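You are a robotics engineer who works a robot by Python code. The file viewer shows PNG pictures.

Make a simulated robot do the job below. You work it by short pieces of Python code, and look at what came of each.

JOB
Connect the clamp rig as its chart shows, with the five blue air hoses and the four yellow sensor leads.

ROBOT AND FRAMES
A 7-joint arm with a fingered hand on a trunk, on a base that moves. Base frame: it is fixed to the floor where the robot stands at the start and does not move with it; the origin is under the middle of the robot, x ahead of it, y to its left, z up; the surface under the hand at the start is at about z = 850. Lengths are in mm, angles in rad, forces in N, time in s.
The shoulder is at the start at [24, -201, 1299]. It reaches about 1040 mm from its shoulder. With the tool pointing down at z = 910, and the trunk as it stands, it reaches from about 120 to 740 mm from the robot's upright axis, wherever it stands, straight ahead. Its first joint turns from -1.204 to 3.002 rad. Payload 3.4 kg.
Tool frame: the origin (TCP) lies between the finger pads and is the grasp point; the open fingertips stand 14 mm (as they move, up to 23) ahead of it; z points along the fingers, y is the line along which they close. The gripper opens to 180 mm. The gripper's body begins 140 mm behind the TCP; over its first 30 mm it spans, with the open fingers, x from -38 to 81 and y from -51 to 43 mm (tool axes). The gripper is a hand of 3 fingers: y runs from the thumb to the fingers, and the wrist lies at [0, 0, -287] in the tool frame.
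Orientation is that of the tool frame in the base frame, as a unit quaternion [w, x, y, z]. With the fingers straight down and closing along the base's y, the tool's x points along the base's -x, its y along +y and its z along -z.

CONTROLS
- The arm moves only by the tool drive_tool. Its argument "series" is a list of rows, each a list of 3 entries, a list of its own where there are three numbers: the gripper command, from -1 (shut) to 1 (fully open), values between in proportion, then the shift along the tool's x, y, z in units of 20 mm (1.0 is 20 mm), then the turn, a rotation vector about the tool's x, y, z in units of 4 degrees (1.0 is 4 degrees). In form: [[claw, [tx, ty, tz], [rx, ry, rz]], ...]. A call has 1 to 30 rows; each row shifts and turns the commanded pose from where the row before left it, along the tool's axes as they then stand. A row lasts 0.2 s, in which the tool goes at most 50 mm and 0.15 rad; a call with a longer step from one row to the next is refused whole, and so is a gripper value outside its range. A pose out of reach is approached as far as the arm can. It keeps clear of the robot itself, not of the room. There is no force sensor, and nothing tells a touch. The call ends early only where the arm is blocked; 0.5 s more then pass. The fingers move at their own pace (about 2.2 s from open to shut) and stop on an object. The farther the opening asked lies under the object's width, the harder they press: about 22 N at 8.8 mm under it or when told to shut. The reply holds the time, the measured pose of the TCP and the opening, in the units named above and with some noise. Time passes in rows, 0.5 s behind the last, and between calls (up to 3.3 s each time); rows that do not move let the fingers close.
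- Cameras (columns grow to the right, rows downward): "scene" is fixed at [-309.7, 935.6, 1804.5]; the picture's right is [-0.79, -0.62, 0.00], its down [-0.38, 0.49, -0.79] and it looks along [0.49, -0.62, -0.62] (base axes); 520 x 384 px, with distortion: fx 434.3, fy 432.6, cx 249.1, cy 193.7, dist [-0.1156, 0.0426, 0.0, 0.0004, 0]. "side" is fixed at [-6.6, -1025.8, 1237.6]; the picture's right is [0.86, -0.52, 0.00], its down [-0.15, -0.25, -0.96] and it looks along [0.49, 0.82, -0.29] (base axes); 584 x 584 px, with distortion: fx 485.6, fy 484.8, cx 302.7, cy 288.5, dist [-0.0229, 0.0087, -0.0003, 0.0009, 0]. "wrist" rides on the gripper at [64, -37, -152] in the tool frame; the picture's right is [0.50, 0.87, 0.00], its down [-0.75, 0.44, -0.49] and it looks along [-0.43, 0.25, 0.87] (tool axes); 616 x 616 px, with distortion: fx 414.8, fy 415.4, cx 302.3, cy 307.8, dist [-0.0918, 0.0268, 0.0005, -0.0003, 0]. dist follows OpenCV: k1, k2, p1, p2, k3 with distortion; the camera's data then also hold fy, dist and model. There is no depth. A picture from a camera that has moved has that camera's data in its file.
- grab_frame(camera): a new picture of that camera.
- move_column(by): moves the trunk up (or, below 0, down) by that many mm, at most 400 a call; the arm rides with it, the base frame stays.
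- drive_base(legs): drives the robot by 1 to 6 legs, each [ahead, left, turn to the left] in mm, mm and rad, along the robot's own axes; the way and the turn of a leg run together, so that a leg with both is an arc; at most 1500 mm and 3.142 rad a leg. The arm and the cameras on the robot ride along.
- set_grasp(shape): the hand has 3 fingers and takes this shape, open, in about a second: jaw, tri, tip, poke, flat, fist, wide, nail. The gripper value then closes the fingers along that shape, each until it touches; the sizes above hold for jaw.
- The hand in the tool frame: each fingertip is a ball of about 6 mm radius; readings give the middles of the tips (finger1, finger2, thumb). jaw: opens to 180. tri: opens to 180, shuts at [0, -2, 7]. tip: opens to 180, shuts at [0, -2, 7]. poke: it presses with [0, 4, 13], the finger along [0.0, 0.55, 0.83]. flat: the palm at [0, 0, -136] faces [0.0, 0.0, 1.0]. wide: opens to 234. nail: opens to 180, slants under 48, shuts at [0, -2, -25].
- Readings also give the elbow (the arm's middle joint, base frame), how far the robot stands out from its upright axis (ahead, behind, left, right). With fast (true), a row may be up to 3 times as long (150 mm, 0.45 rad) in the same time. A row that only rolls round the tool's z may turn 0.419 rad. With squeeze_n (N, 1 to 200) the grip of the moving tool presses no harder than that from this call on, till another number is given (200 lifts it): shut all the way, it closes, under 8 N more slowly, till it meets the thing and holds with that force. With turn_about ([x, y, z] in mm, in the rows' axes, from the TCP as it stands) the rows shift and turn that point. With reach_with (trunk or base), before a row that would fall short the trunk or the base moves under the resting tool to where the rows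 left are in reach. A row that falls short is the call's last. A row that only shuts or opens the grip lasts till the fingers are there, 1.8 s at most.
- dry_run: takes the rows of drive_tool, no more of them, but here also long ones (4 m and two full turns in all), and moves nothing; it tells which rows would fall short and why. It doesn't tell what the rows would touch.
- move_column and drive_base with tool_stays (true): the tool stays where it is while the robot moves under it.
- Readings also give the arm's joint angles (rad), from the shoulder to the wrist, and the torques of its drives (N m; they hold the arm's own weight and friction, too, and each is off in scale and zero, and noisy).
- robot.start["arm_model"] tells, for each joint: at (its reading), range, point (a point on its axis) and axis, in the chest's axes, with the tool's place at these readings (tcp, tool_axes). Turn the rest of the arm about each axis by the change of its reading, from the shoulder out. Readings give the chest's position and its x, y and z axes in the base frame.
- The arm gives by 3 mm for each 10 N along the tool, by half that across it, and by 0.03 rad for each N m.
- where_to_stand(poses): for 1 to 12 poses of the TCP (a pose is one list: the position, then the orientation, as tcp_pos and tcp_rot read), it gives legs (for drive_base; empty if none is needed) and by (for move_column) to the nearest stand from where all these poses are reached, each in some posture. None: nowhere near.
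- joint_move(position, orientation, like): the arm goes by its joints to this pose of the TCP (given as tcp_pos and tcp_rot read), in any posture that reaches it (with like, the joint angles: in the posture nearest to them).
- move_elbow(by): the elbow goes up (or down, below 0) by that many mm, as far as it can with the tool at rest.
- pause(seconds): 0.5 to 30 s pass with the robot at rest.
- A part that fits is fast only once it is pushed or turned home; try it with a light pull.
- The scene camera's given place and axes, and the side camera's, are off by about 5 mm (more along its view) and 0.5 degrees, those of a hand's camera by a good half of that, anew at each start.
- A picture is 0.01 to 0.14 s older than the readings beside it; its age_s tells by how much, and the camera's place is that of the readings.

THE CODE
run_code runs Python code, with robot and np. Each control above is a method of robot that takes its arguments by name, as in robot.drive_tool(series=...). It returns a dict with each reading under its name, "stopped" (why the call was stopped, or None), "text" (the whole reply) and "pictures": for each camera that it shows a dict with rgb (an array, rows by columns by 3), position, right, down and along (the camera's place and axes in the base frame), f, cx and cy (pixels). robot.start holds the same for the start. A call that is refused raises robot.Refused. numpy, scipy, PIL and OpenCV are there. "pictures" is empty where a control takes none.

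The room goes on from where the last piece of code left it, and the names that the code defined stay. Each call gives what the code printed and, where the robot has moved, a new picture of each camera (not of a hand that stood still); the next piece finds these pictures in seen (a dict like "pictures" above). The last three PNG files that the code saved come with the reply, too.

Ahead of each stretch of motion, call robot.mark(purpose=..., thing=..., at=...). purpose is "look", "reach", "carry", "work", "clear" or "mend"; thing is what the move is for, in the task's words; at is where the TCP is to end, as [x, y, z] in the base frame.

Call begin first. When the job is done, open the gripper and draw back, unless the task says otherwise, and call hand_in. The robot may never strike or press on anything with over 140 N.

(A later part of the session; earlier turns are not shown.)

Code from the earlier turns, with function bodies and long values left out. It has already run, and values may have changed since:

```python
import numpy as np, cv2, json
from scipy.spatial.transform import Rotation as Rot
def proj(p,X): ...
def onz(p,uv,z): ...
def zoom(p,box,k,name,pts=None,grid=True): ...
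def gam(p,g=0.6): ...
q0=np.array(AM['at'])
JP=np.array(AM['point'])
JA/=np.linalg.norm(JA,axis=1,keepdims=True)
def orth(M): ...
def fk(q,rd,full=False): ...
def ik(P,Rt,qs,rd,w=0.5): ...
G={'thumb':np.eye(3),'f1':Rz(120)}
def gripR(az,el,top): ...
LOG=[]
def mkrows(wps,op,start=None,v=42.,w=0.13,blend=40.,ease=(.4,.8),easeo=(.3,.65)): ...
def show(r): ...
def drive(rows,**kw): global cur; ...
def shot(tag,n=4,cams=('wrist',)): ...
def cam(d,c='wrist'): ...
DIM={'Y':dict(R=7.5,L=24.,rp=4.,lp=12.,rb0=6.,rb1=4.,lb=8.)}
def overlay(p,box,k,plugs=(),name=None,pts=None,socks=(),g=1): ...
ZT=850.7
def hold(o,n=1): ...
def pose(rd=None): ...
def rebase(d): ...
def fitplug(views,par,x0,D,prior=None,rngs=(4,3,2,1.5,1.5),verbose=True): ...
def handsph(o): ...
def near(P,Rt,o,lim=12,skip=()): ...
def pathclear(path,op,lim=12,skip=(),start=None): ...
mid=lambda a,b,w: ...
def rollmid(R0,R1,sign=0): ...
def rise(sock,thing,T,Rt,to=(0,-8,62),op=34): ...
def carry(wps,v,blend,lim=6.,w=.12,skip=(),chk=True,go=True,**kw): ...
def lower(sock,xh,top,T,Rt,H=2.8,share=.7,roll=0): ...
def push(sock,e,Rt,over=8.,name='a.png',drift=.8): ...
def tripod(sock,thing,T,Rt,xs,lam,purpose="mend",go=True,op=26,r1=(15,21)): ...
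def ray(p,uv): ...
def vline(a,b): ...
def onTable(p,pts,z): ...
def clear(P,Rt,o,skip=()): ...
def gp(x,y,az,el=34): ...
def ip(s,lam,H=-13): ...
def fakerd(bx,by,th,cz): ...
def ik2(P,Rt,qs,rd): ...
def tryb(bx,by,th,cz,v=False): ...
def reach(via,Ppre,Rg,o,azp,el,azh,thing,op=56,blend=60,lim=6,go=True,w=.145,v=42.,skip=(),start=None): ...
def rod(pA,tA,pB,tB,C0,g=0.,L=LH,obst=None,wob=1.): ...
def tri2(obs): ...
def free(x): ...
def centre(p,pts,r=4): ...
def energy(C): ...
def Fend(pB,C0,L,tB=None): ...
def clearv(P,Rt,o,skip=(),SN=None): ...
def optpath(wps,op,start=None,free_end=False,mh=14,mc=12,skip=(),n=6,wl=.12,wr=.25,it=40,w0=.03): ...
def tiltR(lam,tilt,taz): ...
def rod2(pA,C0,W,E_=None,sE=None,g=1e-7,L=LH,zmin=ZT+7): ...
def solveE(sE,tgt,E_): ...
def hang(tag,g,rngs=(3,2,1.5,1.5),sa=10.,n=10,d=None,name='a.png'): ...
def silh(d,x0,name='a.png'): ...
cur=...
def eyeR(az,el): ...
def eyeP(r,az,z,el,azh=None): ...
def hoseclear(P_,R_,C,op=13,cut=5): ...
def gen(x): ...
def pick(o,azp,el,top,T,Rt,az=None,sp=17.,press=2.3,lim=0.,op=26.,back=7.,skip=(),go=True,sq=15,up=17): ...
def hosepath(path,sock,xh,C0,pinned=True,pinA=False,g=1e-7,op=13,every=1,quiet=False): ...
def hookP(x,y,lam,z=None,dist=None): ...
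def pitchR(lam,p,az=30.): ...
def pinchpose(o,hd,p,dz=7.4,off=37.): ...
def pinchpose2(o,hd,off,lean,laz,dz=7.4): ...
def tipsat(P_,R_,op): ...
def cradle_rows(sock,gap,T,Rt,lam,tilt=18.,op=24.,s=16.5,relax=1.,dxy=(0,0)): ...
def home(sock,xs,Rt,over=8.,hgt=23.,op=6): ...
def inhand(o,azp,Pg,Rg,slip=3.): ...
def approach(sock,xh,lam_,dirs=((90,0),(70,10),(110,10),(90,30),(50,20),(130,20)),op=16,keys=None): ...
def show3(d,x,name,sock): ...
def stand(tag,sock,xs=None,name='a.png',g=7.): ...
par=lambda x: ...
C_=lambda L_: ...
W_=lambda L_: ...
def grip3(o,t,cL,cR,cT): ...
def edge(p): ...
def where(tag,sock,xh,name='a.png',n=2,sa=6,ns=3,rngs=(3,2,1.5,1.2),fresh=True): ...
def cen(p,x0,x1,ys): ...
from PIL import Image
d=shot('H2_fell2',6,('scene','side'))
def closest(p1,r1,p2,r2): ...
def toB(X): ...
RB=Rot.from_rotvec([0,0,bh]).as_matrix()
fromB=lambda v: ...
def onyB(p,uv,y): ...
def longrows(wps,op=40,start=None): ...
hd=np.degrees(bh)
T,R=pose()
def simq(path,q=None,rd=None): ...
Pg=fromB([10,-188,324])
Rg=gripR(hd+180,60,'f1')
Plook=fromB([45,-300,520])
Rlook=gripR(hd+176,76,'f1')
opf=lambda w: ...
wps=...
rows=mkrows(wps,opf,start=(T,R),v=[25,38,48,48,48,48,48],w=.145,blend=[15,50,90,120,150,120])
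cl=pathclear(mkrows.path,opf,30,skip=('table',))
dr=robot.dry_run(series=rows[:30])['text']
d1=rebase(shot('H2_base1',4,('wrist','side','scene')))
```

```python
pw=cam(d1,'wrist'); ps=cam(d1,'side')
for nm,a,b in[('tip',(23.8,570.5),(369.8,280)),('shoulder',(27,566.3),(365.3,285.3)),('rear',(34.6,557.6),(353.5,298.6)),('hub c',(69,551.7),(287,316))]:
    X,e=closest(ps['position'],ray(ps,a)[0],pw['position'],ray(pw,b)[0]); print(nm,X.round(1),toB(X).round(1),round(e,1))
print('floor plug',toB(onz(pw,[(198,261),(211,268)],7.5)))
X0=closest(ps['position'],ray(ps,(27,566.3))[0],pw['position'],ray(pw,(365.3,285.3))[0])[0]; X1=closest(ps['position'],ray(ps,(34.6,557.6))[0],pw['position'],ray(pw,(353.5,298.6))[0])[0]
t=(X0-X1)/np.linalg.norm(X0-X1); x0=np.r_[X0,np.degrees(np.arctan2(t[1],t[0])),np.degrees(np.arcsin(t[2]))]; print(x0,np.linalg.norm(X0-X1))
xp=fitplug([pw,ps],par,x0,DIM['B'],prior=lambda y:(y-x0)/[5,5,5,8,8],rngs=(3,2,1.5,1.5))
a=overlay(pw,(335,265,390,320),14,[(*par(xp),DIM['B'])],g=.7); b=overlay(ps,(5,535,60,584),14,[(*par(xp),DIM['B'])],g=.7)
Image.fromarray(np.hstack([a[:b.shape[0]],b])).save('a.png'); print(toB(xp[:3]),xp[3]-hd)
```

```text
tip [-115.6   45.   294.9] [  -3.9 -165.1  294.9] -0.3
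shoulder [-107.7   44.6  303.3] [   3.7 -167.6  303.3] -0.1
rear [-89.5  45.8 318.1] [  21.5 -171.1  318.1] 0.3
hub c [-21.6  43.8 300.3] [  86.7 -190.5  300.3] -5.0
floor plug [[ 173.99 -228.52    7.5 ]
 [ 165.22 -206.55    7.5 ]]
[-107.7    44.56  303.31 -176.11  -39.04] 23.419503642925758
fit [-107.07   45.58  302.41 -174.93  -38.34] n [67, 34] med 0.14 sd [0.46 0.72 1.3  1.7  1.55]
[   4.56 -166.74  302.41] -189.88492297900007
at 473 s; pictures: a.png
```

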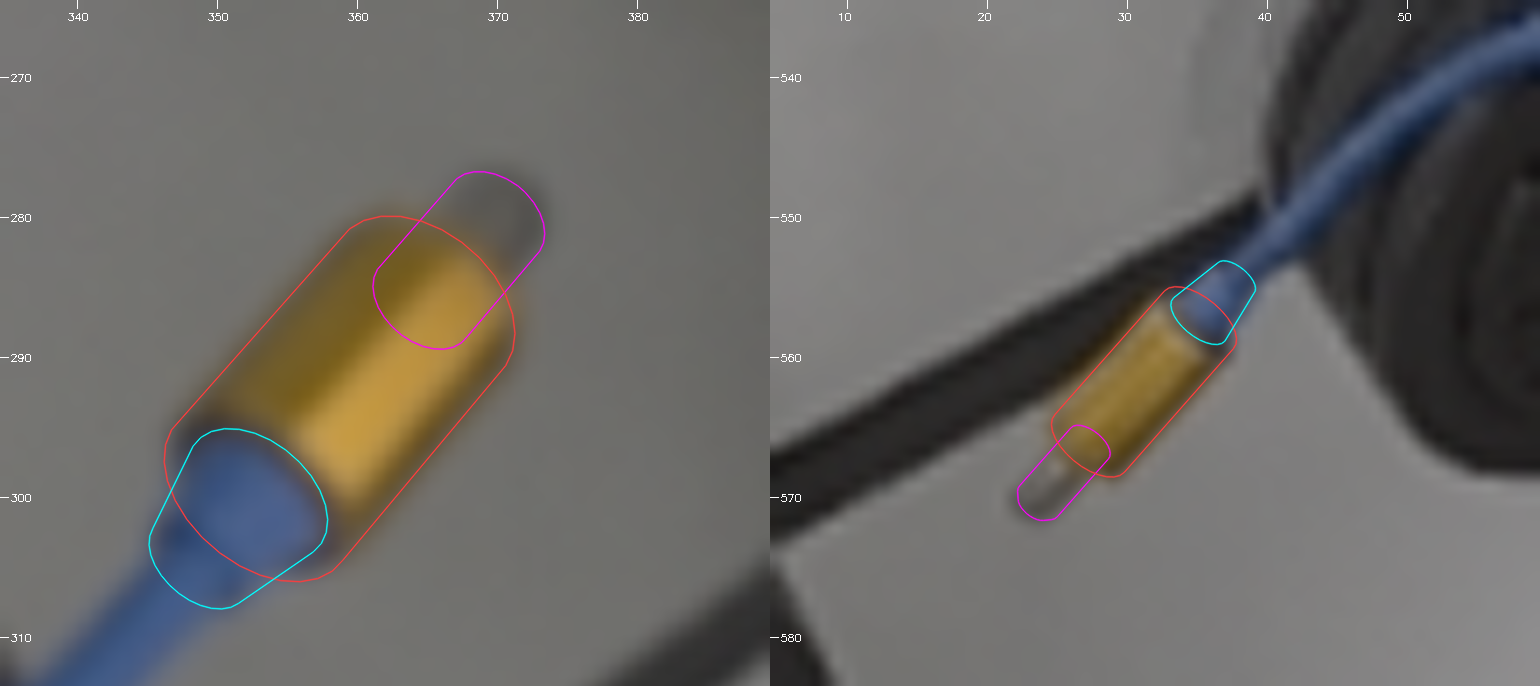

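```python
for nm,a,b in[('wall stripe end',(39,551),(352,333))]:
    X,e=closest(ps['position'],ray(ps,a)[0],pw['position'],ray(pw,b)[0]); print(nm,toB(X).round(1),round(e,1))
def circB(c,r,y): a=np.linspace(0,2*np.pi,40); return np.array([fromB([c[0]+r*np.cos(u),y,c[1]+r*np.sin(u)]) for u in a])
pts=np.vstack([circB((92,287),45,-178),circB((92,287),45,-112),[fromB([x,-112,z]) for x in(-60,-30,0,30,60,90,110) for z in(272,388)]])
Image.fromarray(np.hstack([zoom(gam(pw,.65),(230,230,480,460),4,None,proj(pw,pts)),zoom(gam(cam(d,'side'),.65),(0,469,125,584),8,None,proj(cam(d,'side'),pts))])).save('a.png')
def baseclear(P_,R_,op):
    S,N=handsph(op); C=toB(P_+S[:,:3]@R_.T); r=S[:,3]; out={}
    dv=np.linalg.norm(np.maximum(0,np.maximum(np.array([-150,-112,260])-C,C-np.array([145,112,402]))),axis=1)-r; j=dv.argmin(); out['wall']=(round(dv[j],1),str(N[j]))
    dv=np.hypot(np.maximum(0,np.hypot(C[:,0]-92,C[:,2]-287)-45),np.maximum(0,-180-C[:,1]))-r; j=dv.argmin(); out['hub']=(round(dv[j],1),str(N[j]))
    dv=np.hypot(C[:,0],C[:,1])-100-r; j=dv.argmin(); out['col']=(round(dv[j],1),str(N[j])); return out
def airgrip(o,t,psi,tau,sp=14.,top='f1'):
    "psi: side toward which the hand leans (0 = up, positive = to the right seen along the plug), tau: lean"
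    up=np.array([0,0,1.])-t*t[2]; up/=np.linalg.norm(up); u=Rot.from_rotvec(t*np.radians(psi)).apply(up); ta=np.radians(tau)
    z=t*np.cos(ta)-u*np.sin(ta); y=-(u*np.cos(ta)+t*np.sin(ta)); Rf=np.stack([np.cross(y,z),y,z],1)
    r=27*1.5*np.cos(ta)/(.75+(1.5*np.cos(ta))**2)   # tip radius of the even three-tip hold
    f1=Rf@[0,-r,6.]; c=f1-u*13.5; c-=t*(c@t)-t*((Rf@[0,r/2,6.])@t)   # point on the plug's axis level with the two lower tips
    return o-sp*t-c,Rf@G[top].T
o,t=par(xp)
for psi in(0,-20,-40,-60,-80):
    for tau in(20,26):
        Pg,Rg=airgrip(o,t,psi,tau); print(psi,tau,toB(Pg).round(),'wrist',(Pg-287*Rg[:,2]).round(),baseclear(Pg,Rg,32),'|',robot.dry_run(series=longrows([(Pg-Rg[:,2]*60+RB@[0,-30,20],Rg),(Pg,Rg)],32))['text'].split('\n')[0][:110])
```

```text
wall stripe end [  42.5 -121.6  286.7] -0.3
0 20 [  16. -169.  315.] wrist [ 55.  60. 559.] {'wall': (np.float64(6.9), 'f2p'), 'hub': (np.float64(-1.6), 'f2m'), 'col': (np.float64(37.1), 'f2m')} | would fall short: row 2 (row 2: the arm would meet the robot's body; short by 42.0 mm and 0.0 rad; no clear po
0 26 [  15. -169.  315.] wrist [ 27.  58. 574.] {'wall': (np.float64(5.8), 'f2p'), 'hub': (np.float64(2.1), 'f2m'), 'col': (np.float64(36.0), 'f2m')} | would fall short: row 2 (row 2: the arm would meet the robot's body; short by 32.0 mm and 0.0 rad; no clear po
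-20 20 [  16. -170.  315.] wrist [ 62.  26. 555.] {'wall': (np.float64(7.5), 'f2p'), 'hub': (np.float64(12.7), 'f2m'), 'col': (np.float64(30.8), 'f2m')} | would fall short: row 2 (row 2: the arm would meet the robot's body; short by 35.0 mm and 0.0 rad; no clear po
-20 26 [  15. -170.  315.] wrist [ 36.  14. 568.] {'wall': (np.float64(9.5), 'f2p'), 'hub': (np.float64(16.3), 'thd'), 'col': (np.float64(31.1), 'f2m')} | would fall short: row 2 (row 2: the arm would meet the robot's body; short by 23.0 mm and 0.0 rad; no clear po
-40 20 [  16. -170.  315.] wrist [ 75.  -3. 541.] {'wall': (np.float64(12.9), 'f2m'), 'hub': (np.float64(4.7), 'thd'), 'col': (np.float64(29.6), 'f2m')} | would fall short: row 2 (row 2: the arm would meet the robot's body; short by 58.0 mm and 0.0 rad; no clear po
-40 26 [  15. -171.  315.] wrist [ 53. -24. 550.] {'wall': (np.float64(15.1), 'f2m'), 'hub': (np.float64(6.5), 'thd'), 'col': (np.float64(31.2), 'f2m')} | would fall short: row 2 (row 2: the arm would meet the robot's body; short by 51.0 mm and 0.0 rad; no clear po
-60 20 [  17. -171.  314.] wrist [ 94. -24. 520.] {'wall': (np.float64(19.5), 'f2m'), 'hub': (np.float64(-5.2), 'thd'), 'col': (np.float64(34.0), 'f2m')} | would fall short: row 2 (row 2: the arm would meet the robot's body; short by 73.0 mm and 0.0 rad; no clear po
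-60 26 [  16. -172.  314.] wrist [ 77. -50. 523.] {'wall': (np.float64(22.6), 'f2m'), 'hub': (np.float64(-3.5), 'thd'), 'col': (np.float64(36.8), 'f2m')} | would fall short: row 2 (row 2: the arm would meet the robot's body; short by 68.0 mm and 0.0 rad; no clear po
-80 20 [  17. -171.  313.] wrist [115. -34. 494.] {'wall': (np.float64(30.2), 'f2m'), 'hub': (np.float64(-7.6), 'thm'), 'col': (np.float64(43.4), 'f2m')} | would fall short: row 1, 2 (row 1: joint 4 at its end (1 is at the shoulder); short by 3.0 mm and 0.017 rad; n
-80 26 [  16. -172.  313.] wrist [105. -63. 490.] {'wall': (np.float64(33.9), 'f2m'), 'hub': (np.float64(-7.3), 'thm'), 'col': (np.float64(47.0), 'f2m')} | would fall short: row 1, 2 (row 1: the arm is stretched; short by 6.0 mm and 0.052 rad; no clear posture reach
at 473 s; pictures: scene, wrist, side, a.png
```

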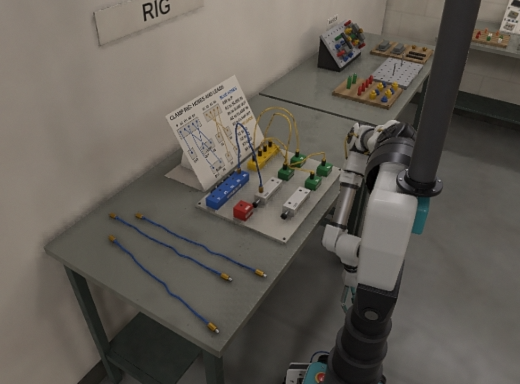

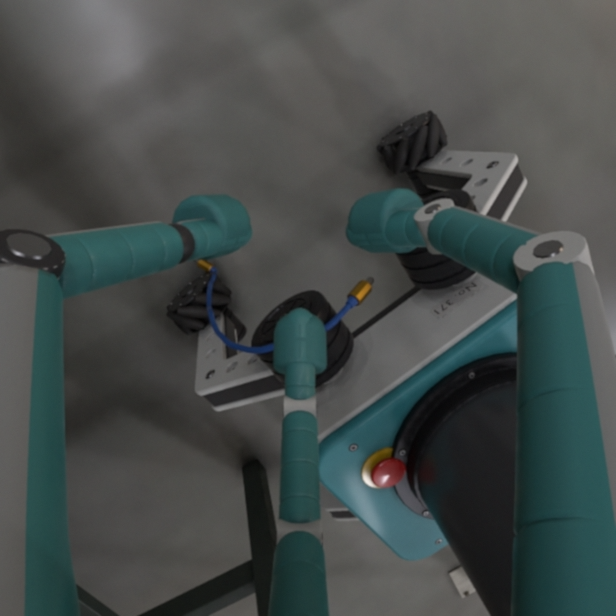

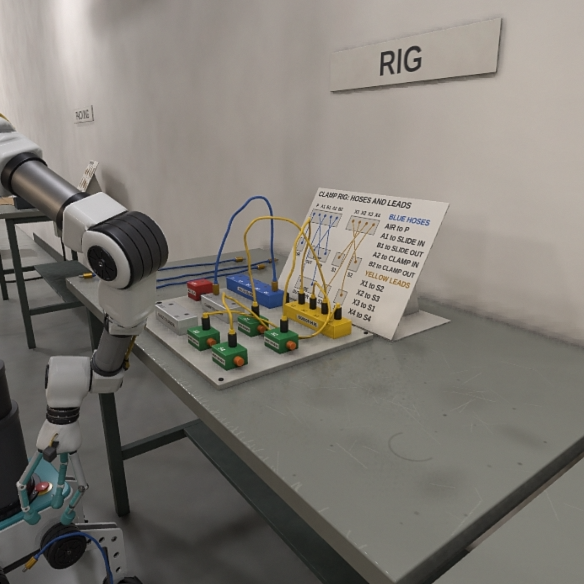

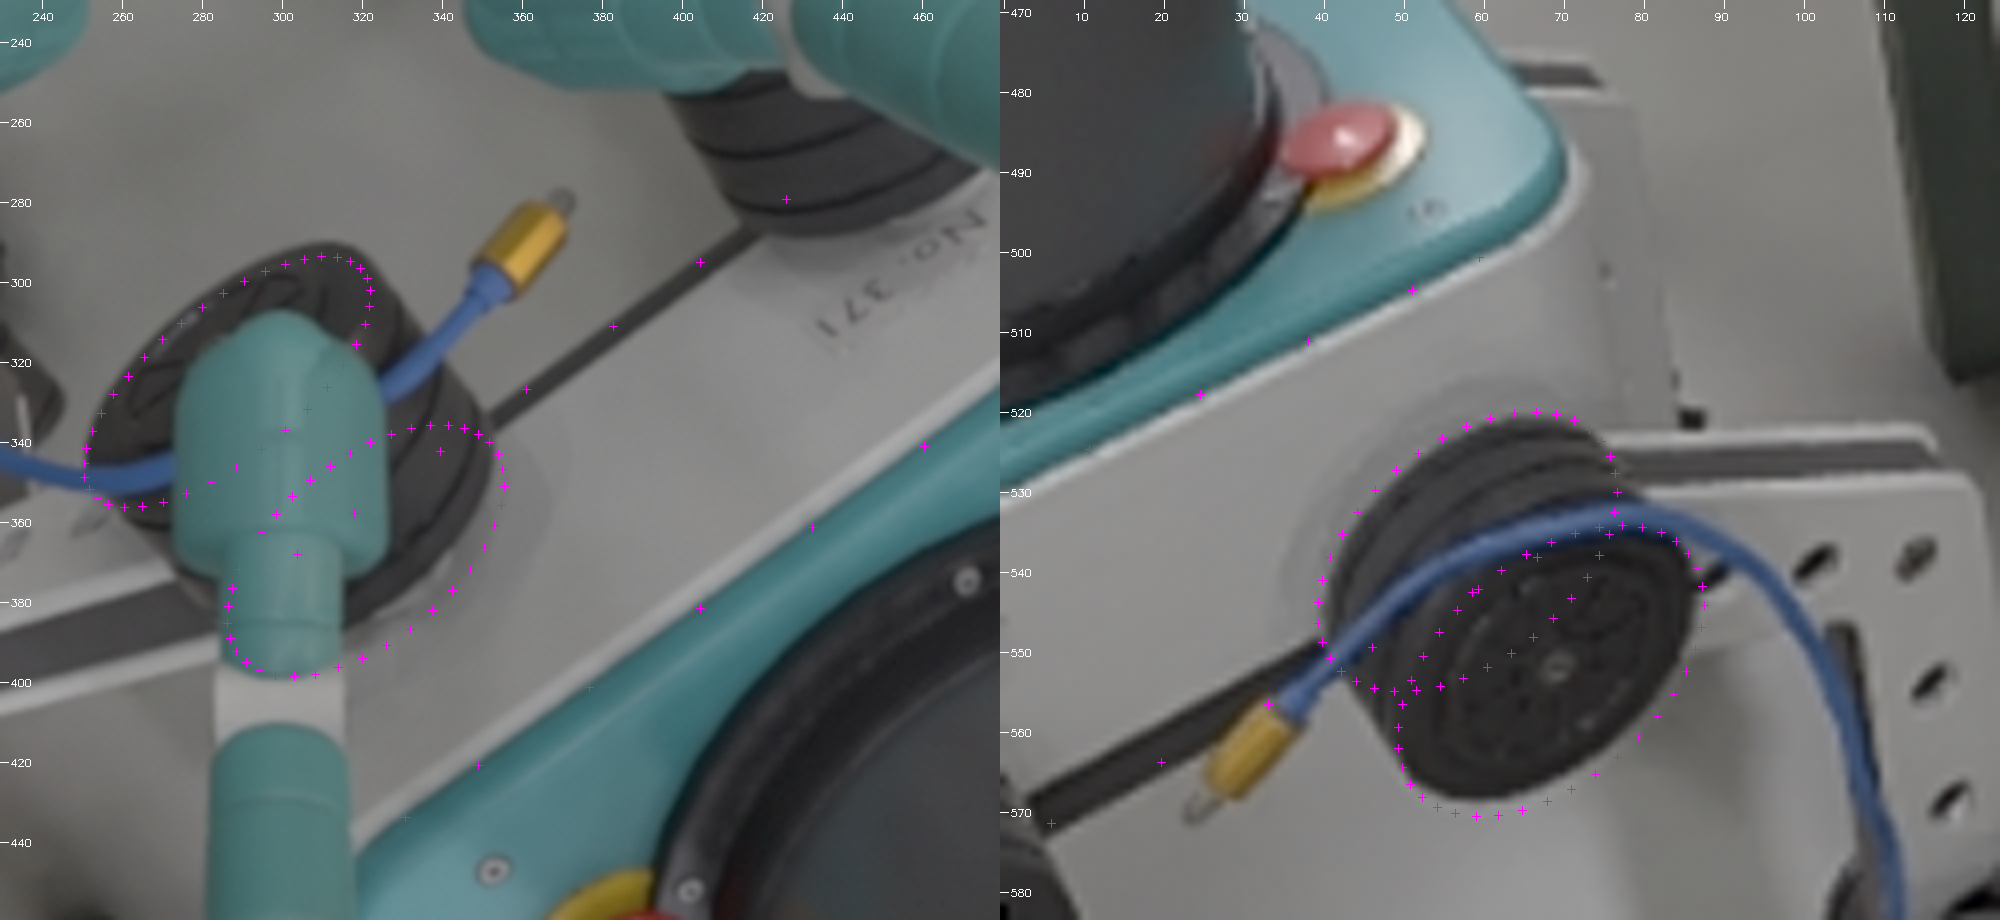

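```python
for az,el in[(180,55),(165,55),(150,60),(180,80),(120,60)]:
    print(az,el,{k:(float(v[0]),v[1]) for k,v in baseclear(fromB([12,-190,325]),gripR(hd+az,el,'f1'),40).items()})
import re
def tryg(Pg,Rg,op):
    tx=robot.dry_run(series=longrows([(Pg-Rg[:,2]*60+RB@[0,-30,20],Rg),(Pg,Rg)],op))['text']
    if 'every row' in tx: return 0
    m=re.search(r'short by ([\d.]+)',tx); return float(m.group(1))*(1 if 'body' in tx else -1)
for tau in(30,36,42,50):
    print(tau,[(psi,tryg(*airgrip(o,t,psi,tau),28)) for psi in(0,-10,-20,-30,-40,-50)])
    print('    ',[[float(v[0]) for v in list(baseclear(*airgrip(o,t,psi,tau),28).values())[:2]] for psi in(0,-10,-20,-30,-40,-50)])
```

```text
180 55 {'wall': (14.9, 'f2p'), 'hub': (10.3, 'f2m'), 'col': (45.6, 'f2m')}
165 55 {'wall': (34.1, 'f2p'), 'hub': (2.9, 'f2m'), 'col': (58.5, 'f2m')}
150 60 {'wall': (49.2, 'f2m'), 'hub': (0.8, 'f2m'), 'col': (67.1, 'f1m')}
180 80 {'wall': (14.9, 'f2p'), 'hub': (21.4, 'f2d'), 'col': (37.7, 'f2p')}
120 60 {'wall': (42.0, 'f1m'), 'hub': (7.4, 'f2d'), 'col': (54.1, 'f1m')}
30 [(0, 25.0), (-10, 5.0), (-20, 17.0), (-30, 32.0), (-40, 46.0), (-50, 58.0)]
     [[5.7, 5.6], [7.8, 12.3], [11.5, 17.4], [15.5, 12.9], [18.0, 8.1], [21.5, 3.3]]
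36 [(0, 15.0), (-10, 4.0), (-20, 0), (-30, 20.0), (-40, 38.0), (-50, 51.0)]
     [[4.4, 9.6], [8.1, 16.4], [13.3, 19.1], [17.2, 15.1], [20.2, 10.4], [24.3, 5.7]]
42 [(0, 20.0), (-10, 6.0), (-20, 0), (-30, 9.0), (-40, 28.0), (-50, 43.0)]
     [[3.0, 14.0], [8.2, 20.1], [15.0, 21.0], [18.8, 17.1], [22.5, 13.1], [27.2, 8.4]]
50 [(0, -30.0), (-10, 6.0), (-20, 4.0), (-30, 9.0), (-40, 10.0), (-50, 32.0)]
     [[1.0, 19.5], [8.3, 24.3], [17.0, 23.6], [21.1, 20.3], [25.7, 16.5], [31.2, 12.4]]
at 473 s; pictures: scene, wrist, side
```

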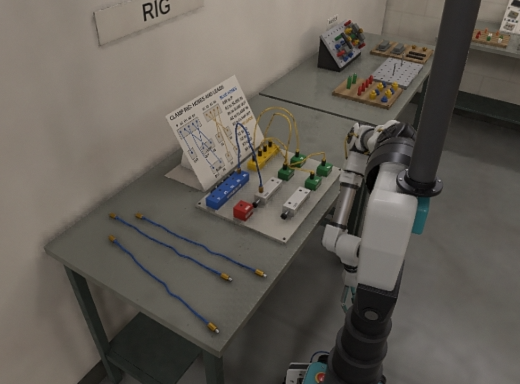

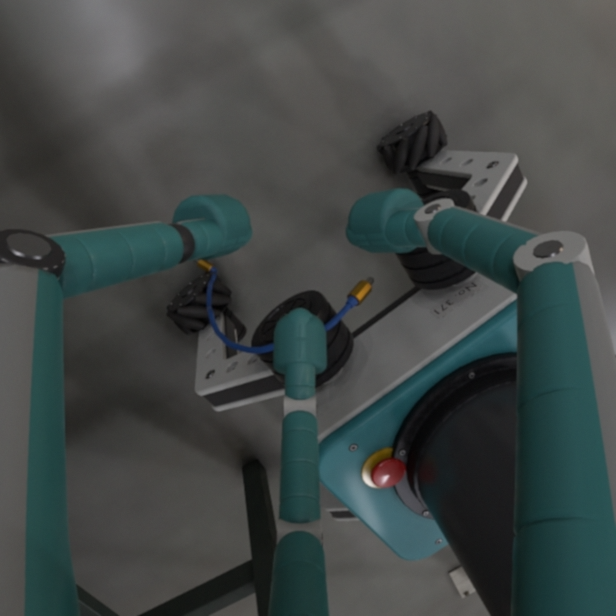

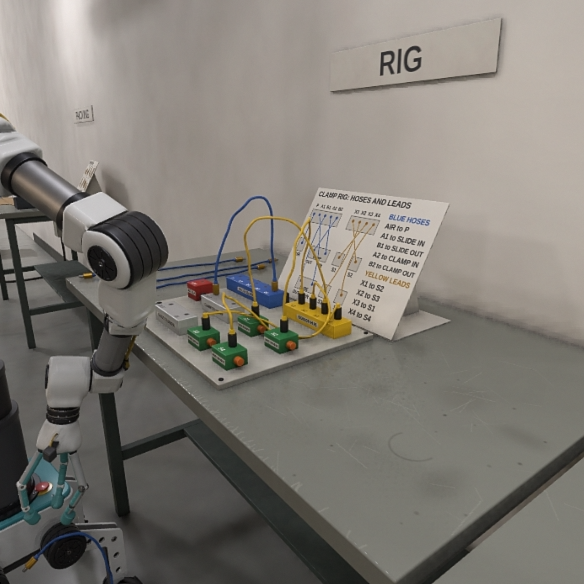

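```python
Pg,Rg=airgrip(o,t,-15,29); T,R=pose()
Ppre=Pg-Rg[:,2]*48+RB@[-6,-10,6]
rows=mkrows([(Ppre-Rg[:,2]*50+RB@[-10,-35,10],mid(R,Rg,.7)),(Ppre,Rg)],lambda w:np.interp(w,[0,.7],[42,28]),start=(T,R),v=[42,28],blend=50)
for (P_,R_),(q,e,el_,wr) in list(zip(mkrows.path,simq(mkrows.path))): print(P_.round(),q.round(2),round(e,1),el_.round(),wr.round(),[float(v[0]) for v in baseclear(P_,R_,32).values()])
dr=robot.dry_run(series=rows)['text']; print(dr)
if 'every row is in reach' in dr:
    robot.mark(purpose="mend",thing="fallen blue air hose",at=Pg.tolist())
    drive(rows+hold(28,1))
    d2=rebase(shot('H2_base2',4,('wrist','side')))
    pw2,ps2=cam(d2,'wrist'),cam(d2,'side')
    overlay(pw2,(200,150,450,400),5,[(*par(xp),DIM['B'])],'a.png',g=.7)
```

```text
[-37. -66. 506.] [ 0.71  1.02 -2.1   1.76 -2.38  0.66  2.34] 0.0 [ 134. -248. 1070.] [ 33. -56. 784.] [177.6, 186.8, 152.3]
[-44. -50. 482.] [ 0.69  0.95 -2.12  1.66 -2.3   0.59  2.28] 0.0 [ 139. -228. 1050.] [ 35. -48. 758.] [149.8, 158.4, 137.5]
[-52. -31. 451.] [ 0.67  0.85 -2.15  1.52 -2.16  0.49  2.16] 0.0 [ 143. -201. 1024.] [ 38. -37. 724.] [115.8, 123.7, 118.9]
[-61. -11. 422.] [ 0.63  0.76 -2.17  1.37 -1.97  0.41  1.98] 0.0 [ 139. -176.  999.] [ 39. -25. 691.] [84.0, 91.5, 98.4]
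[-68.   2. 402.] [ 0.58  0.71 -2.16  1.27 -1.81  0.38  1.81] 0.0 [ 130. -162.  981.] [ 38. -16. 669.] [63.7, 71.3, 83.6]
[-74.  16. 383.] [ 0.52  0.66 -2.11  1.17 -1.67  0.37  1.64] 0.0 [ 115. -150.  964.] [ 37.  -6. 647.] [45.9, 54.0, 68.3]
[-79.  26. 371.] [ 0.47  0.63 -2.07  1.1  -1.59  0.37  1.53] 0.0 [ 103. -143.  952.] [ 36.   1. 633.] [35.0, 45.0, 58.3]
[-81.  30. 365.] [ 0.45  0.62 -2.05  1.07 -1.55  0.38  1.47] 0.0 [  97. -139.  947.] [ 36.   4. 626.] [30.1, 41.1, 53.7]
every row is in reach
fingertips at the last pose, as now bent (base frame): [[-107.0, 22.0, 367.0], [-75.0, 58.0, 356.0], [-63.0, 12.0, 346.0]]
t 474.1 stopped stopped in row 5: the arm was blocked; the commanded pose is now the measured one tcp [-50.5, -39.2, 458.8] [-0.144, -0.362, 0.919, 0.059] open 23.2 tips [[9.9, 5.8, 5.0], [-9.7, 5.6, 5.5], [0.7, -15.5, 4.4]]
   q [0.665, 0.876, -2.119, 1.566, -2.211, 0.55, 2.213] tq [6.56, 9.17, 1.24, 5.25, 0.44, -0.12, 0.08] elbow [142.1, -206.8, 1029.9] chest [-141.1, 202.4, 1254.4]
time_s: 474.1
tcp_pos: [-50.5, -39.2, 458.8]
tcp_rot: [-0.144, -0.362, 0.919, 0.059]
opening: 23.2
shape: jaw
fingertips: [[9.9, 5.8, 5.0], [-9.7, 5.6, 5.5], [0.7, -15.5, 4.4]]
joint angles: [0.665, 0.876, -2.119, 1.566, -2.211, 0.55, 2.213]
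joint torques: [6.56, 9.17, 1.24, 5.25, 0.44, -0.12, 0.08]
elbow: [142.1, -206.8, 1029.9]
joints allow a turn about the tool's z of: [1.047, -5.585]
trunk travel left (down, up): [-361.0, 181.0]
robot x, y, heading: [-154.5, 205.5, 0.261]
stands out: [266.0, 279.0, 254.0, 568.0]
chest position: [-141.1, 202.4, 1254.4]
chest axes: [[0.9644, 0.2627, -0.0317], [-0.2627, 0.9649, 0.0047], [0.0318, 0.0038, 0.9995]]
stopped in row 5: the arm was blocked; the commanded pose is now the measured one
at 474 s; pictures: scene, wrist, side, a.png
```

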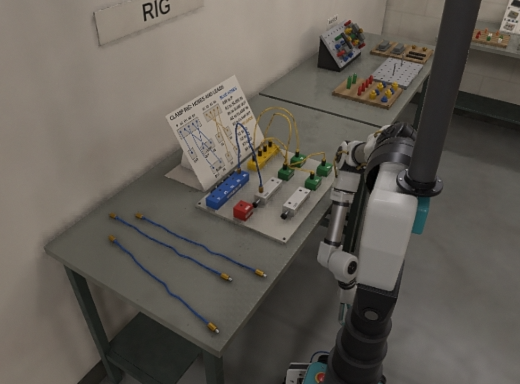

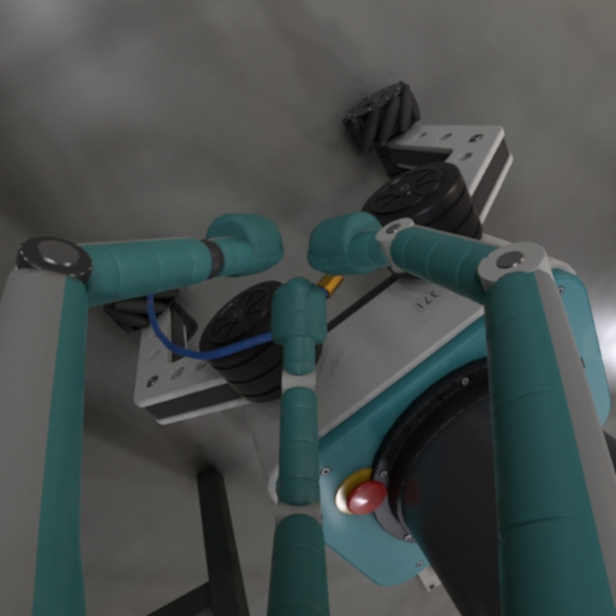

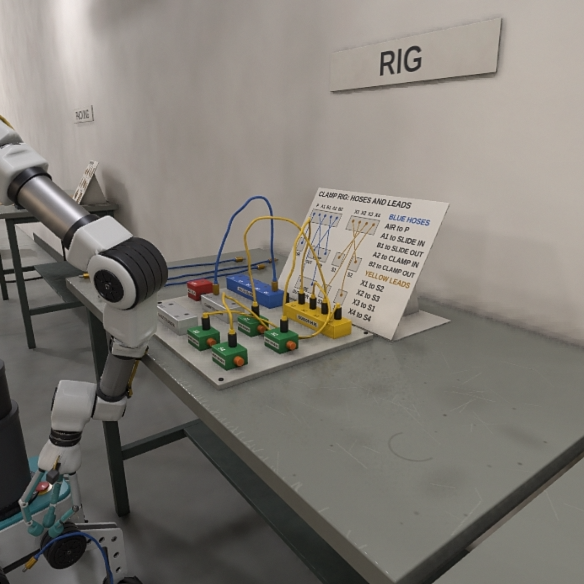

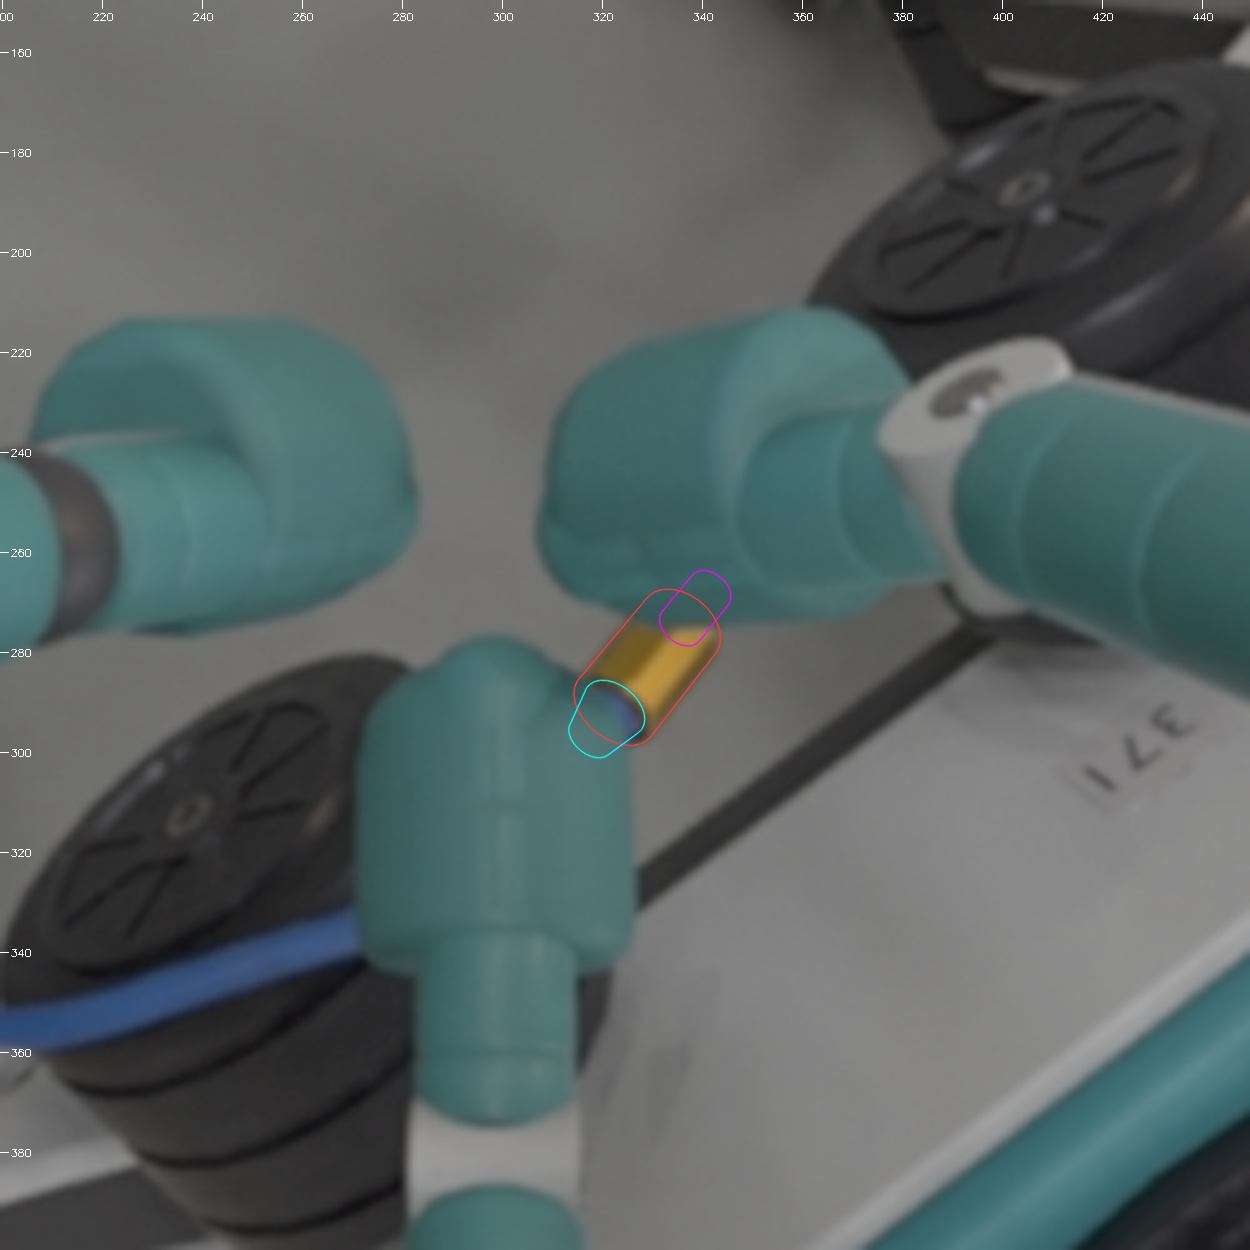

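```python
q=np.array(cur['joint angles']); P_,R_,pts=fk(q,cur,True); print(pts.round())
dd=shot('blk',4,('side','scene')); ps3,pc3=cam(dd,'side'),cam(dd,'scene')
print('table edge (side)',onz(ps3,[(68,281),(200,393),(300,490),(394,582)],ZT).round())
print('table edge (scene)',onz(pc3,[(220,352),(300,250),(330,210)],ZT).round())
L=np.vstack([np.linspace(pts[3],pts[4],4),np.linspace(pts[4],pts[5],8)])
a=zoom(gam(pc3,.7),(290,100,440,330),5,None,proj(pc3,L)); b=zoom(gam(ps3,.8),(0,230,200,460),5,None,proj(ps3,L)); Image.fromarray(np.hstack([a,b])).save('a.png')
print(rows[:6]); print([ (l['time_s'],l['opening']) for l in LOG[-3:]])
```

```text
[[ -92.   94. 1255.]
 [ -72.   22. 1255.]
 [  -7.  -52. 1195.]
 [ 141. -209. 1030.]
 [ 140. -171.  918.]
 [  36.  -35.  735.]
 [  20.  -35.  683.]]
table edge (side) [[ 100.  467.  851.]
 [ 205. -350.  851.]
 [ 227. -625.  851.]
 [ 237. -775.  851.]]
table edge (scene) [[  95.  515.  851.]
 [ 133.   98.  851.]
 [ 156. -126.  851.]]
[[-0.5611111111111111, [-0.2535420016415738, 0.33611709306214504, 0.61339832979943], [-0.2858920260022179, 0.04905801971351841, -0.14875524234004667]], [-0.5888888888888889, [-0.5181314119701498, 0.6423103543801243, 1.2381600381084261], [-0.5717840520044357, 0.09811603942703441, -0.2975104846800966]], [-0.6166666666666667, [-0.6740025301384746, 0.7288257493788498, 1.5728931414902243], [-0.7116838957832693, 0.12212233785372478, -0.37030312410996274]], [-0.6444444444444444, [-0.6826629873627061, 0.6461860060758299, 1.5457007568480452], [-0.6447732076211413, 0.11064070996502945, -0.3354881774607758]], [-0.6722222222222223, [-0.48305933661301986, 0.4147413589431805, 1.0640023056846282], [-0.39513199890247613, 0.0678031971113758, -0.2055949481171902]], [-0.6888888888888889, [-0.4911335018952639, 0.4090747230635552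, 1.0625165076958614], [-0.3484986635520601, 0.05980108835403178, -0.18133070682939564]]]
[(457.5, 8.4), (472.8, 41.4), (474.1, 23.2)]
at 474 s; pictures: a.png
```

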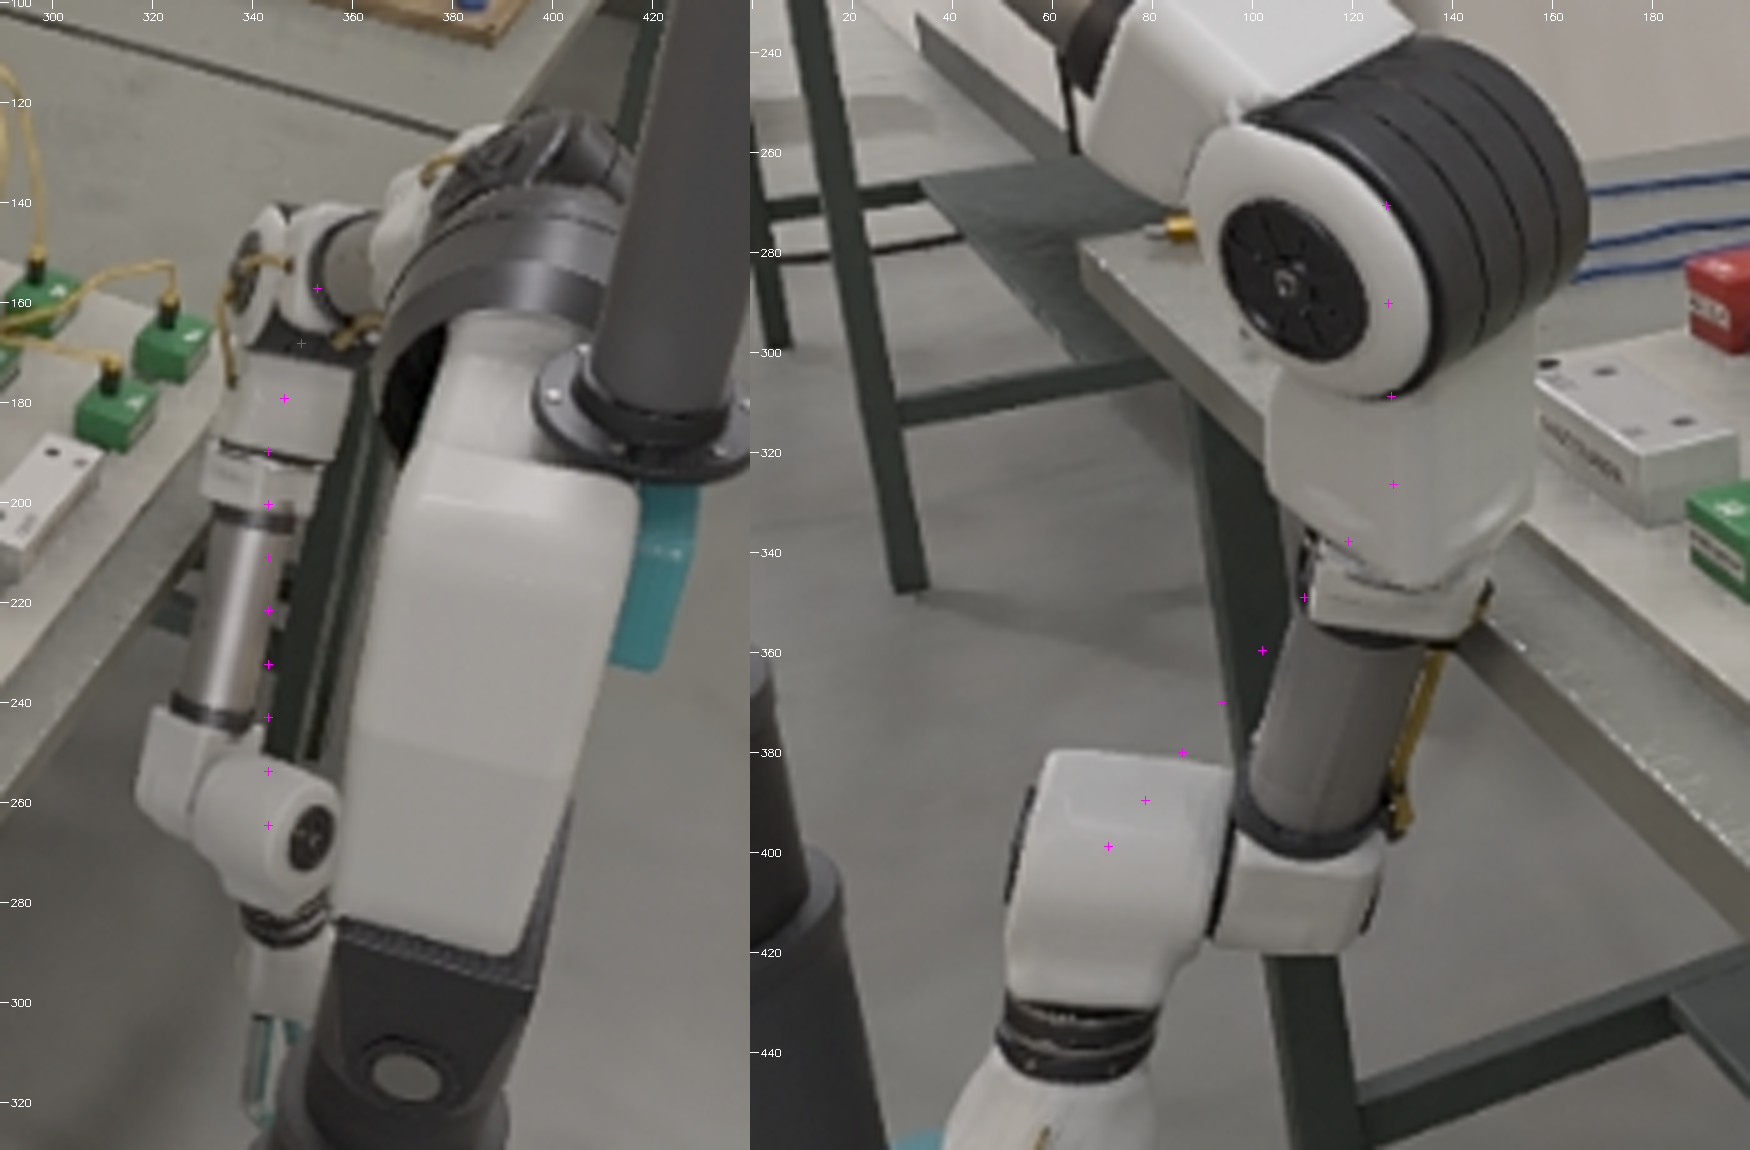

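```python
def links(q,rd=None):
    rd=rd or cur; Rm=np.eye(3); t_=np.zeros(3); pts=[]; ax=[]
    for i in range(7):
        pts.append(Rm@JP[i]+t_); ax.append(Rm@JA[i]); Ri=Rot.from_rotvec(JA[i]*(q[i]-q0[i])).as_matrix(); t_=t_+Rm@(JP[i]-Ri@JP[i]); Rm=Rm@Ri
    C=orth(np.array(rd['chest axes']).T); c=np.array(rd['chest position']); pts=np.array(pts)@C.T+c; ax=np.array(ax)@C.T
    S=[[*(pts[3]+ax[3]*s),55] for s in(-25,25)]+[[*(pts[3]*(1-w)+pts[4]*w),52] for w in(.4,.8)]+[[*(pts[4]+ax[4]*s),r] for s,r in[(0,48),(30,44),(60,34),(100,30),(140,30),(180,30),(215,36),(245,42)]]+[[*pts[5],50],[*pts[6],42]]
    return np.array(S),pts
E0=np.array([108.,467]); Eu=np.array([208.-108,-350-467]); Eu/=np.linalg.norm(Eu); En=np.array([-Eu[1],Eu[0]])   # into the table
def tabclear(q,rd=None):
    S,_=links(q,rd); dx=np.maximum(0,-((S[:,:2]-E0)@En)); dz=np.maximum(0,np.maximum(S[:,2]-ZT,ZT-35-S[:,2])); dv=np.hypot(dx,dz)-S[:,3]; return round(float(dv.min())),int(dv.argmin())
print('now',tabclear(q))
E0=np.array([100.,467]); Eu=np.array([200.-100,-350-467]); Eu/=np.linalg.norm(Eu); En=np.array([-Eu[1],Eu[0]]); print('now, edge as in the side picture',tabclear(q))
def swivel(q,P_,R_,n,sg,h=.06):
    out=[]; prev=None
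    for i in range(n):
        f=lambda qq:np.r_[fk(qq,cur)[0],300*Rot.from_matrix(fk(qq,cur)[1]@R_.T).as_rotvec()]
        J=np.stack([(f(q+1e-4*np.eye(7)[k])-f(q))/1e-4 for k in range(7)],1); v=np.linalg.svd(J)[2][-1]
        v=v*(np.sign(v@prev) if prev is not None else sg*np.sign(v[0])); prev=v
        q,e=ik(P_,R_,q+h*v,cur); out.append(q)
    return out
T,R=pose(); opath=mkrows([(Ppre,Rg),(Pg,Rg)],28,start=(T,R),v=20) and mkrows.path
for sg in(1,-1):
    for qq in swivel(q,T,R,15,sg,.1)[2::3]:
        res=simq(opath,qq); print(sg,qq.round(2),'elbow',links(qq)[1][3].round(),tabclear(qq),'| worst',min(tabclear(r_[0]) for r_ in res),'end',res[-1][0].round(2),res[-1][2].round(),round(res[-1][1],1))
```

```text
now (21, 5)
now, edge as in the side picture (14, 6)
1 [ 0.79  0.8  -2.33  1.55 -2.21  0.45  2.34] elbow [ 170. -182. 1033.] (-3, 6) | worst (-27, 5) end [ 0.34  0.47 -2.04  0.8  -1.26  0.35  1.18] [ 58. -98. 911.] 0.0
1 [ 0.88  0.71 -2.49  1.56 -2.26  0.39  2.53] elbow [ 196. -149. 1035.] (-14, 6) | worst (-41, 5) end [ 0.35  0.47 -2.09  0.8  -1.21  0.33  1.17] [ 62. -96. 912.] 0.0
1 [ 0.92  0.66 -2.56  1.57 -2.3   0.36  2.63] elbow [ 205. -134. 1035.] (-15, 6) | worst (-41, 5) end [ 0.35  0.47 -2.09  0.8  -1.21  0.33  1.17] [ 62. -96. 912.] 0.0
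1 [ 0.92  0.66 -2.56  1.57 -2.3   0.36  2.63] elbow [ 205. -134. 1035.] (-15, 6) | worst (-41, 5) end [ 0.35  0.47 -2.09  0.8  -1.21  0.33  1.17] [ 62. -96. 912.] 0.0
1 [ 0.92  0.66 -2.56  1.57 -2.3   0.36  2.63] elbow [ 205. -134. 1035.] (-15, 6) | worst (-41, 5) end [ 0.35  0.47 -2.09  0.8  -1.21  0.33  1.17] [ 62. -96. 912.] 0.0
-1 [ 0.52  0.93 -1.91  1.55 -2.19  0.6   2.07] elbow [ 110. -231. 1027.] (31, 5) | worst (20, 4) end [ 0.25  0.5  -1.77  0.79 -1.51  0.44  1.22] [  35. -111.  908.] 0.0
-1 [ 0.36  0.96 -1.69  1.55 -2.21  0.67  1.96] elbow [  80. -246. 1022.] (49, 5) | worst (43, 5) end [ 0.18  0.5  -1.61  0.79 -1.65  0.5   1.22] [  20. -117.  906.] 0.0
-1 [ 0.2   0.97 -1.47  1.56 -2.23  0.74  1.87] elbow [  50. -257. 1017.] (62, 8) | worst (64, 8) end [ 0.11  0.5  -1.42  0.79 -1.78  0.56  1.2 ] [   2. -122.  904.] 0.0
-1 [ 0.04  0.97 -1.24  1.56 -2.26  0.81  1.79] elbow [  19. -264. 1011.] (74, 8) | worst (76, 8) end [ 0.04  0.49 -1.23  0.8  -1.92  0.63  1.17] [ -18. -124.  901.] 0.0
-1 [-0.12  0.93 -1.02  1.57 -2.3   0.88  1.7 ] elbow [ -14. -267. 1005.] (83, 10) | worst (88, 9) end [-0.03  0.47 -1.04  0.81 -2.05  0.69  1.13] [ -39. -124.  899.] 0.0
at 474 s; pictures: none, as the robot has not moved
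```

```python
robot.mark(purpose="mend",thing="fallen blue air hose",at=Pg.tolist())
r=robot.move_elbow(by=-19); cur=r; LOG.append({k:v for k,v in r.items() if k!='pictures'}); show(r); q=np.array(cur['joint angles']); print(tabclear(q))
```

```text
t 475.8 stopped None tcp [-50.3, -39.3, 458.7] [-0.145, -0.362, 0.919, 0.058] open 29.8 tips [[17.5, 9.4, 7.2], [-18.1, 10.5, 8.4], [-0.1, -21.1, 6.4]]
   q [0.173, 0.972, -1.422, 1.569, -2.257, 0.771, 1.878] tq [3.13, 12.63, 2.24, 6.1, 0.45, 0.09, 0.18] elbow [44.4, -259.9, 1016.6] chest [-141.4, 202.0, 1254.5]
(63, 8)
at 476 s; pictures: scene, wrist, side
```

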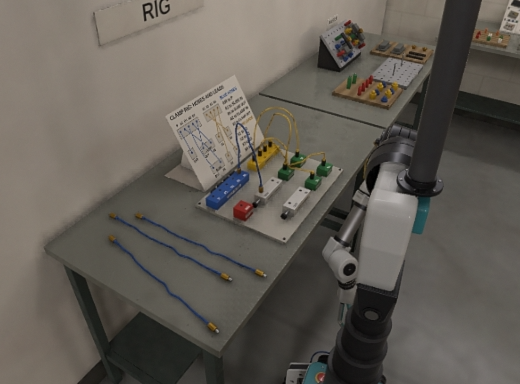

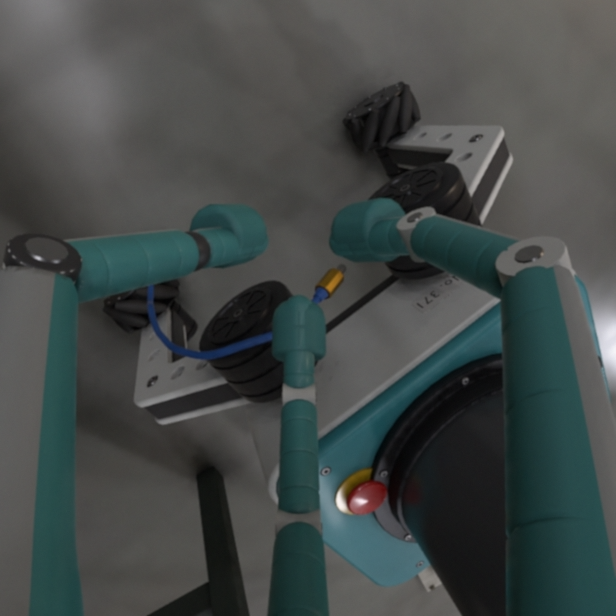

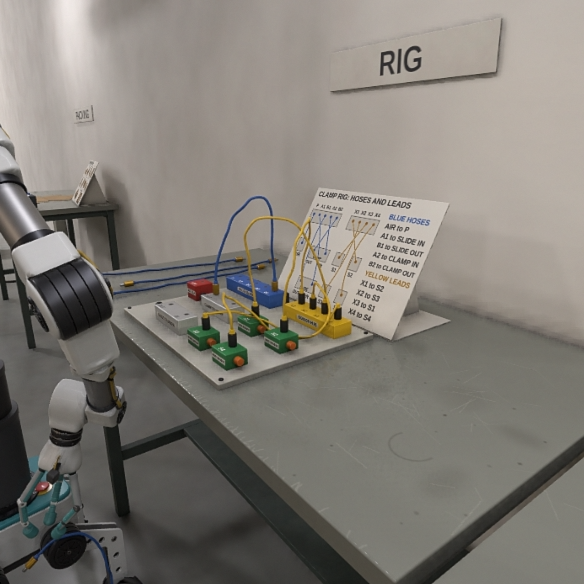

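```python
def tryg(Pg,Rg,op):
    tx=robot.dry_run(series=longrows([(Pg-Rg[:,2]*40+RB@[-6,-10,6],Rg),(Pg,Rg)],op))['text']
    if 'every row' in tx: return 0
    m=re.search(r'short by ([\d.]+)',tx); return float(m.group(1))*(1 if 'body' in tx else -1)
for tau in(22,25,28,31):
    print(tau,[(psi,tryg(*airgrip(o,t,psi,tau),29.5)) for psi in(-8,-12,-16,-20,-24)])
```

```text
22 [(-8, 10.0), (-12, 16.0), (-16, 20.0), (-20, 25.0), (-24, 31.0)]
25 [(-8, 4.0), (-12, 10.0), (-16, 15.0), (-20, 19.0), (-24, 25.0)]
28 [(-8, 4.0), (-12, 3.0), (-16, 10.0), (-20, 13.0), (-24, 18.0)]
31 [(-8, 4.0), (-12, 0), (-16, 3.0), (-20, 9.0), (-24, 14.0)]
at 476 s; pictures: scene, wrist, side
```

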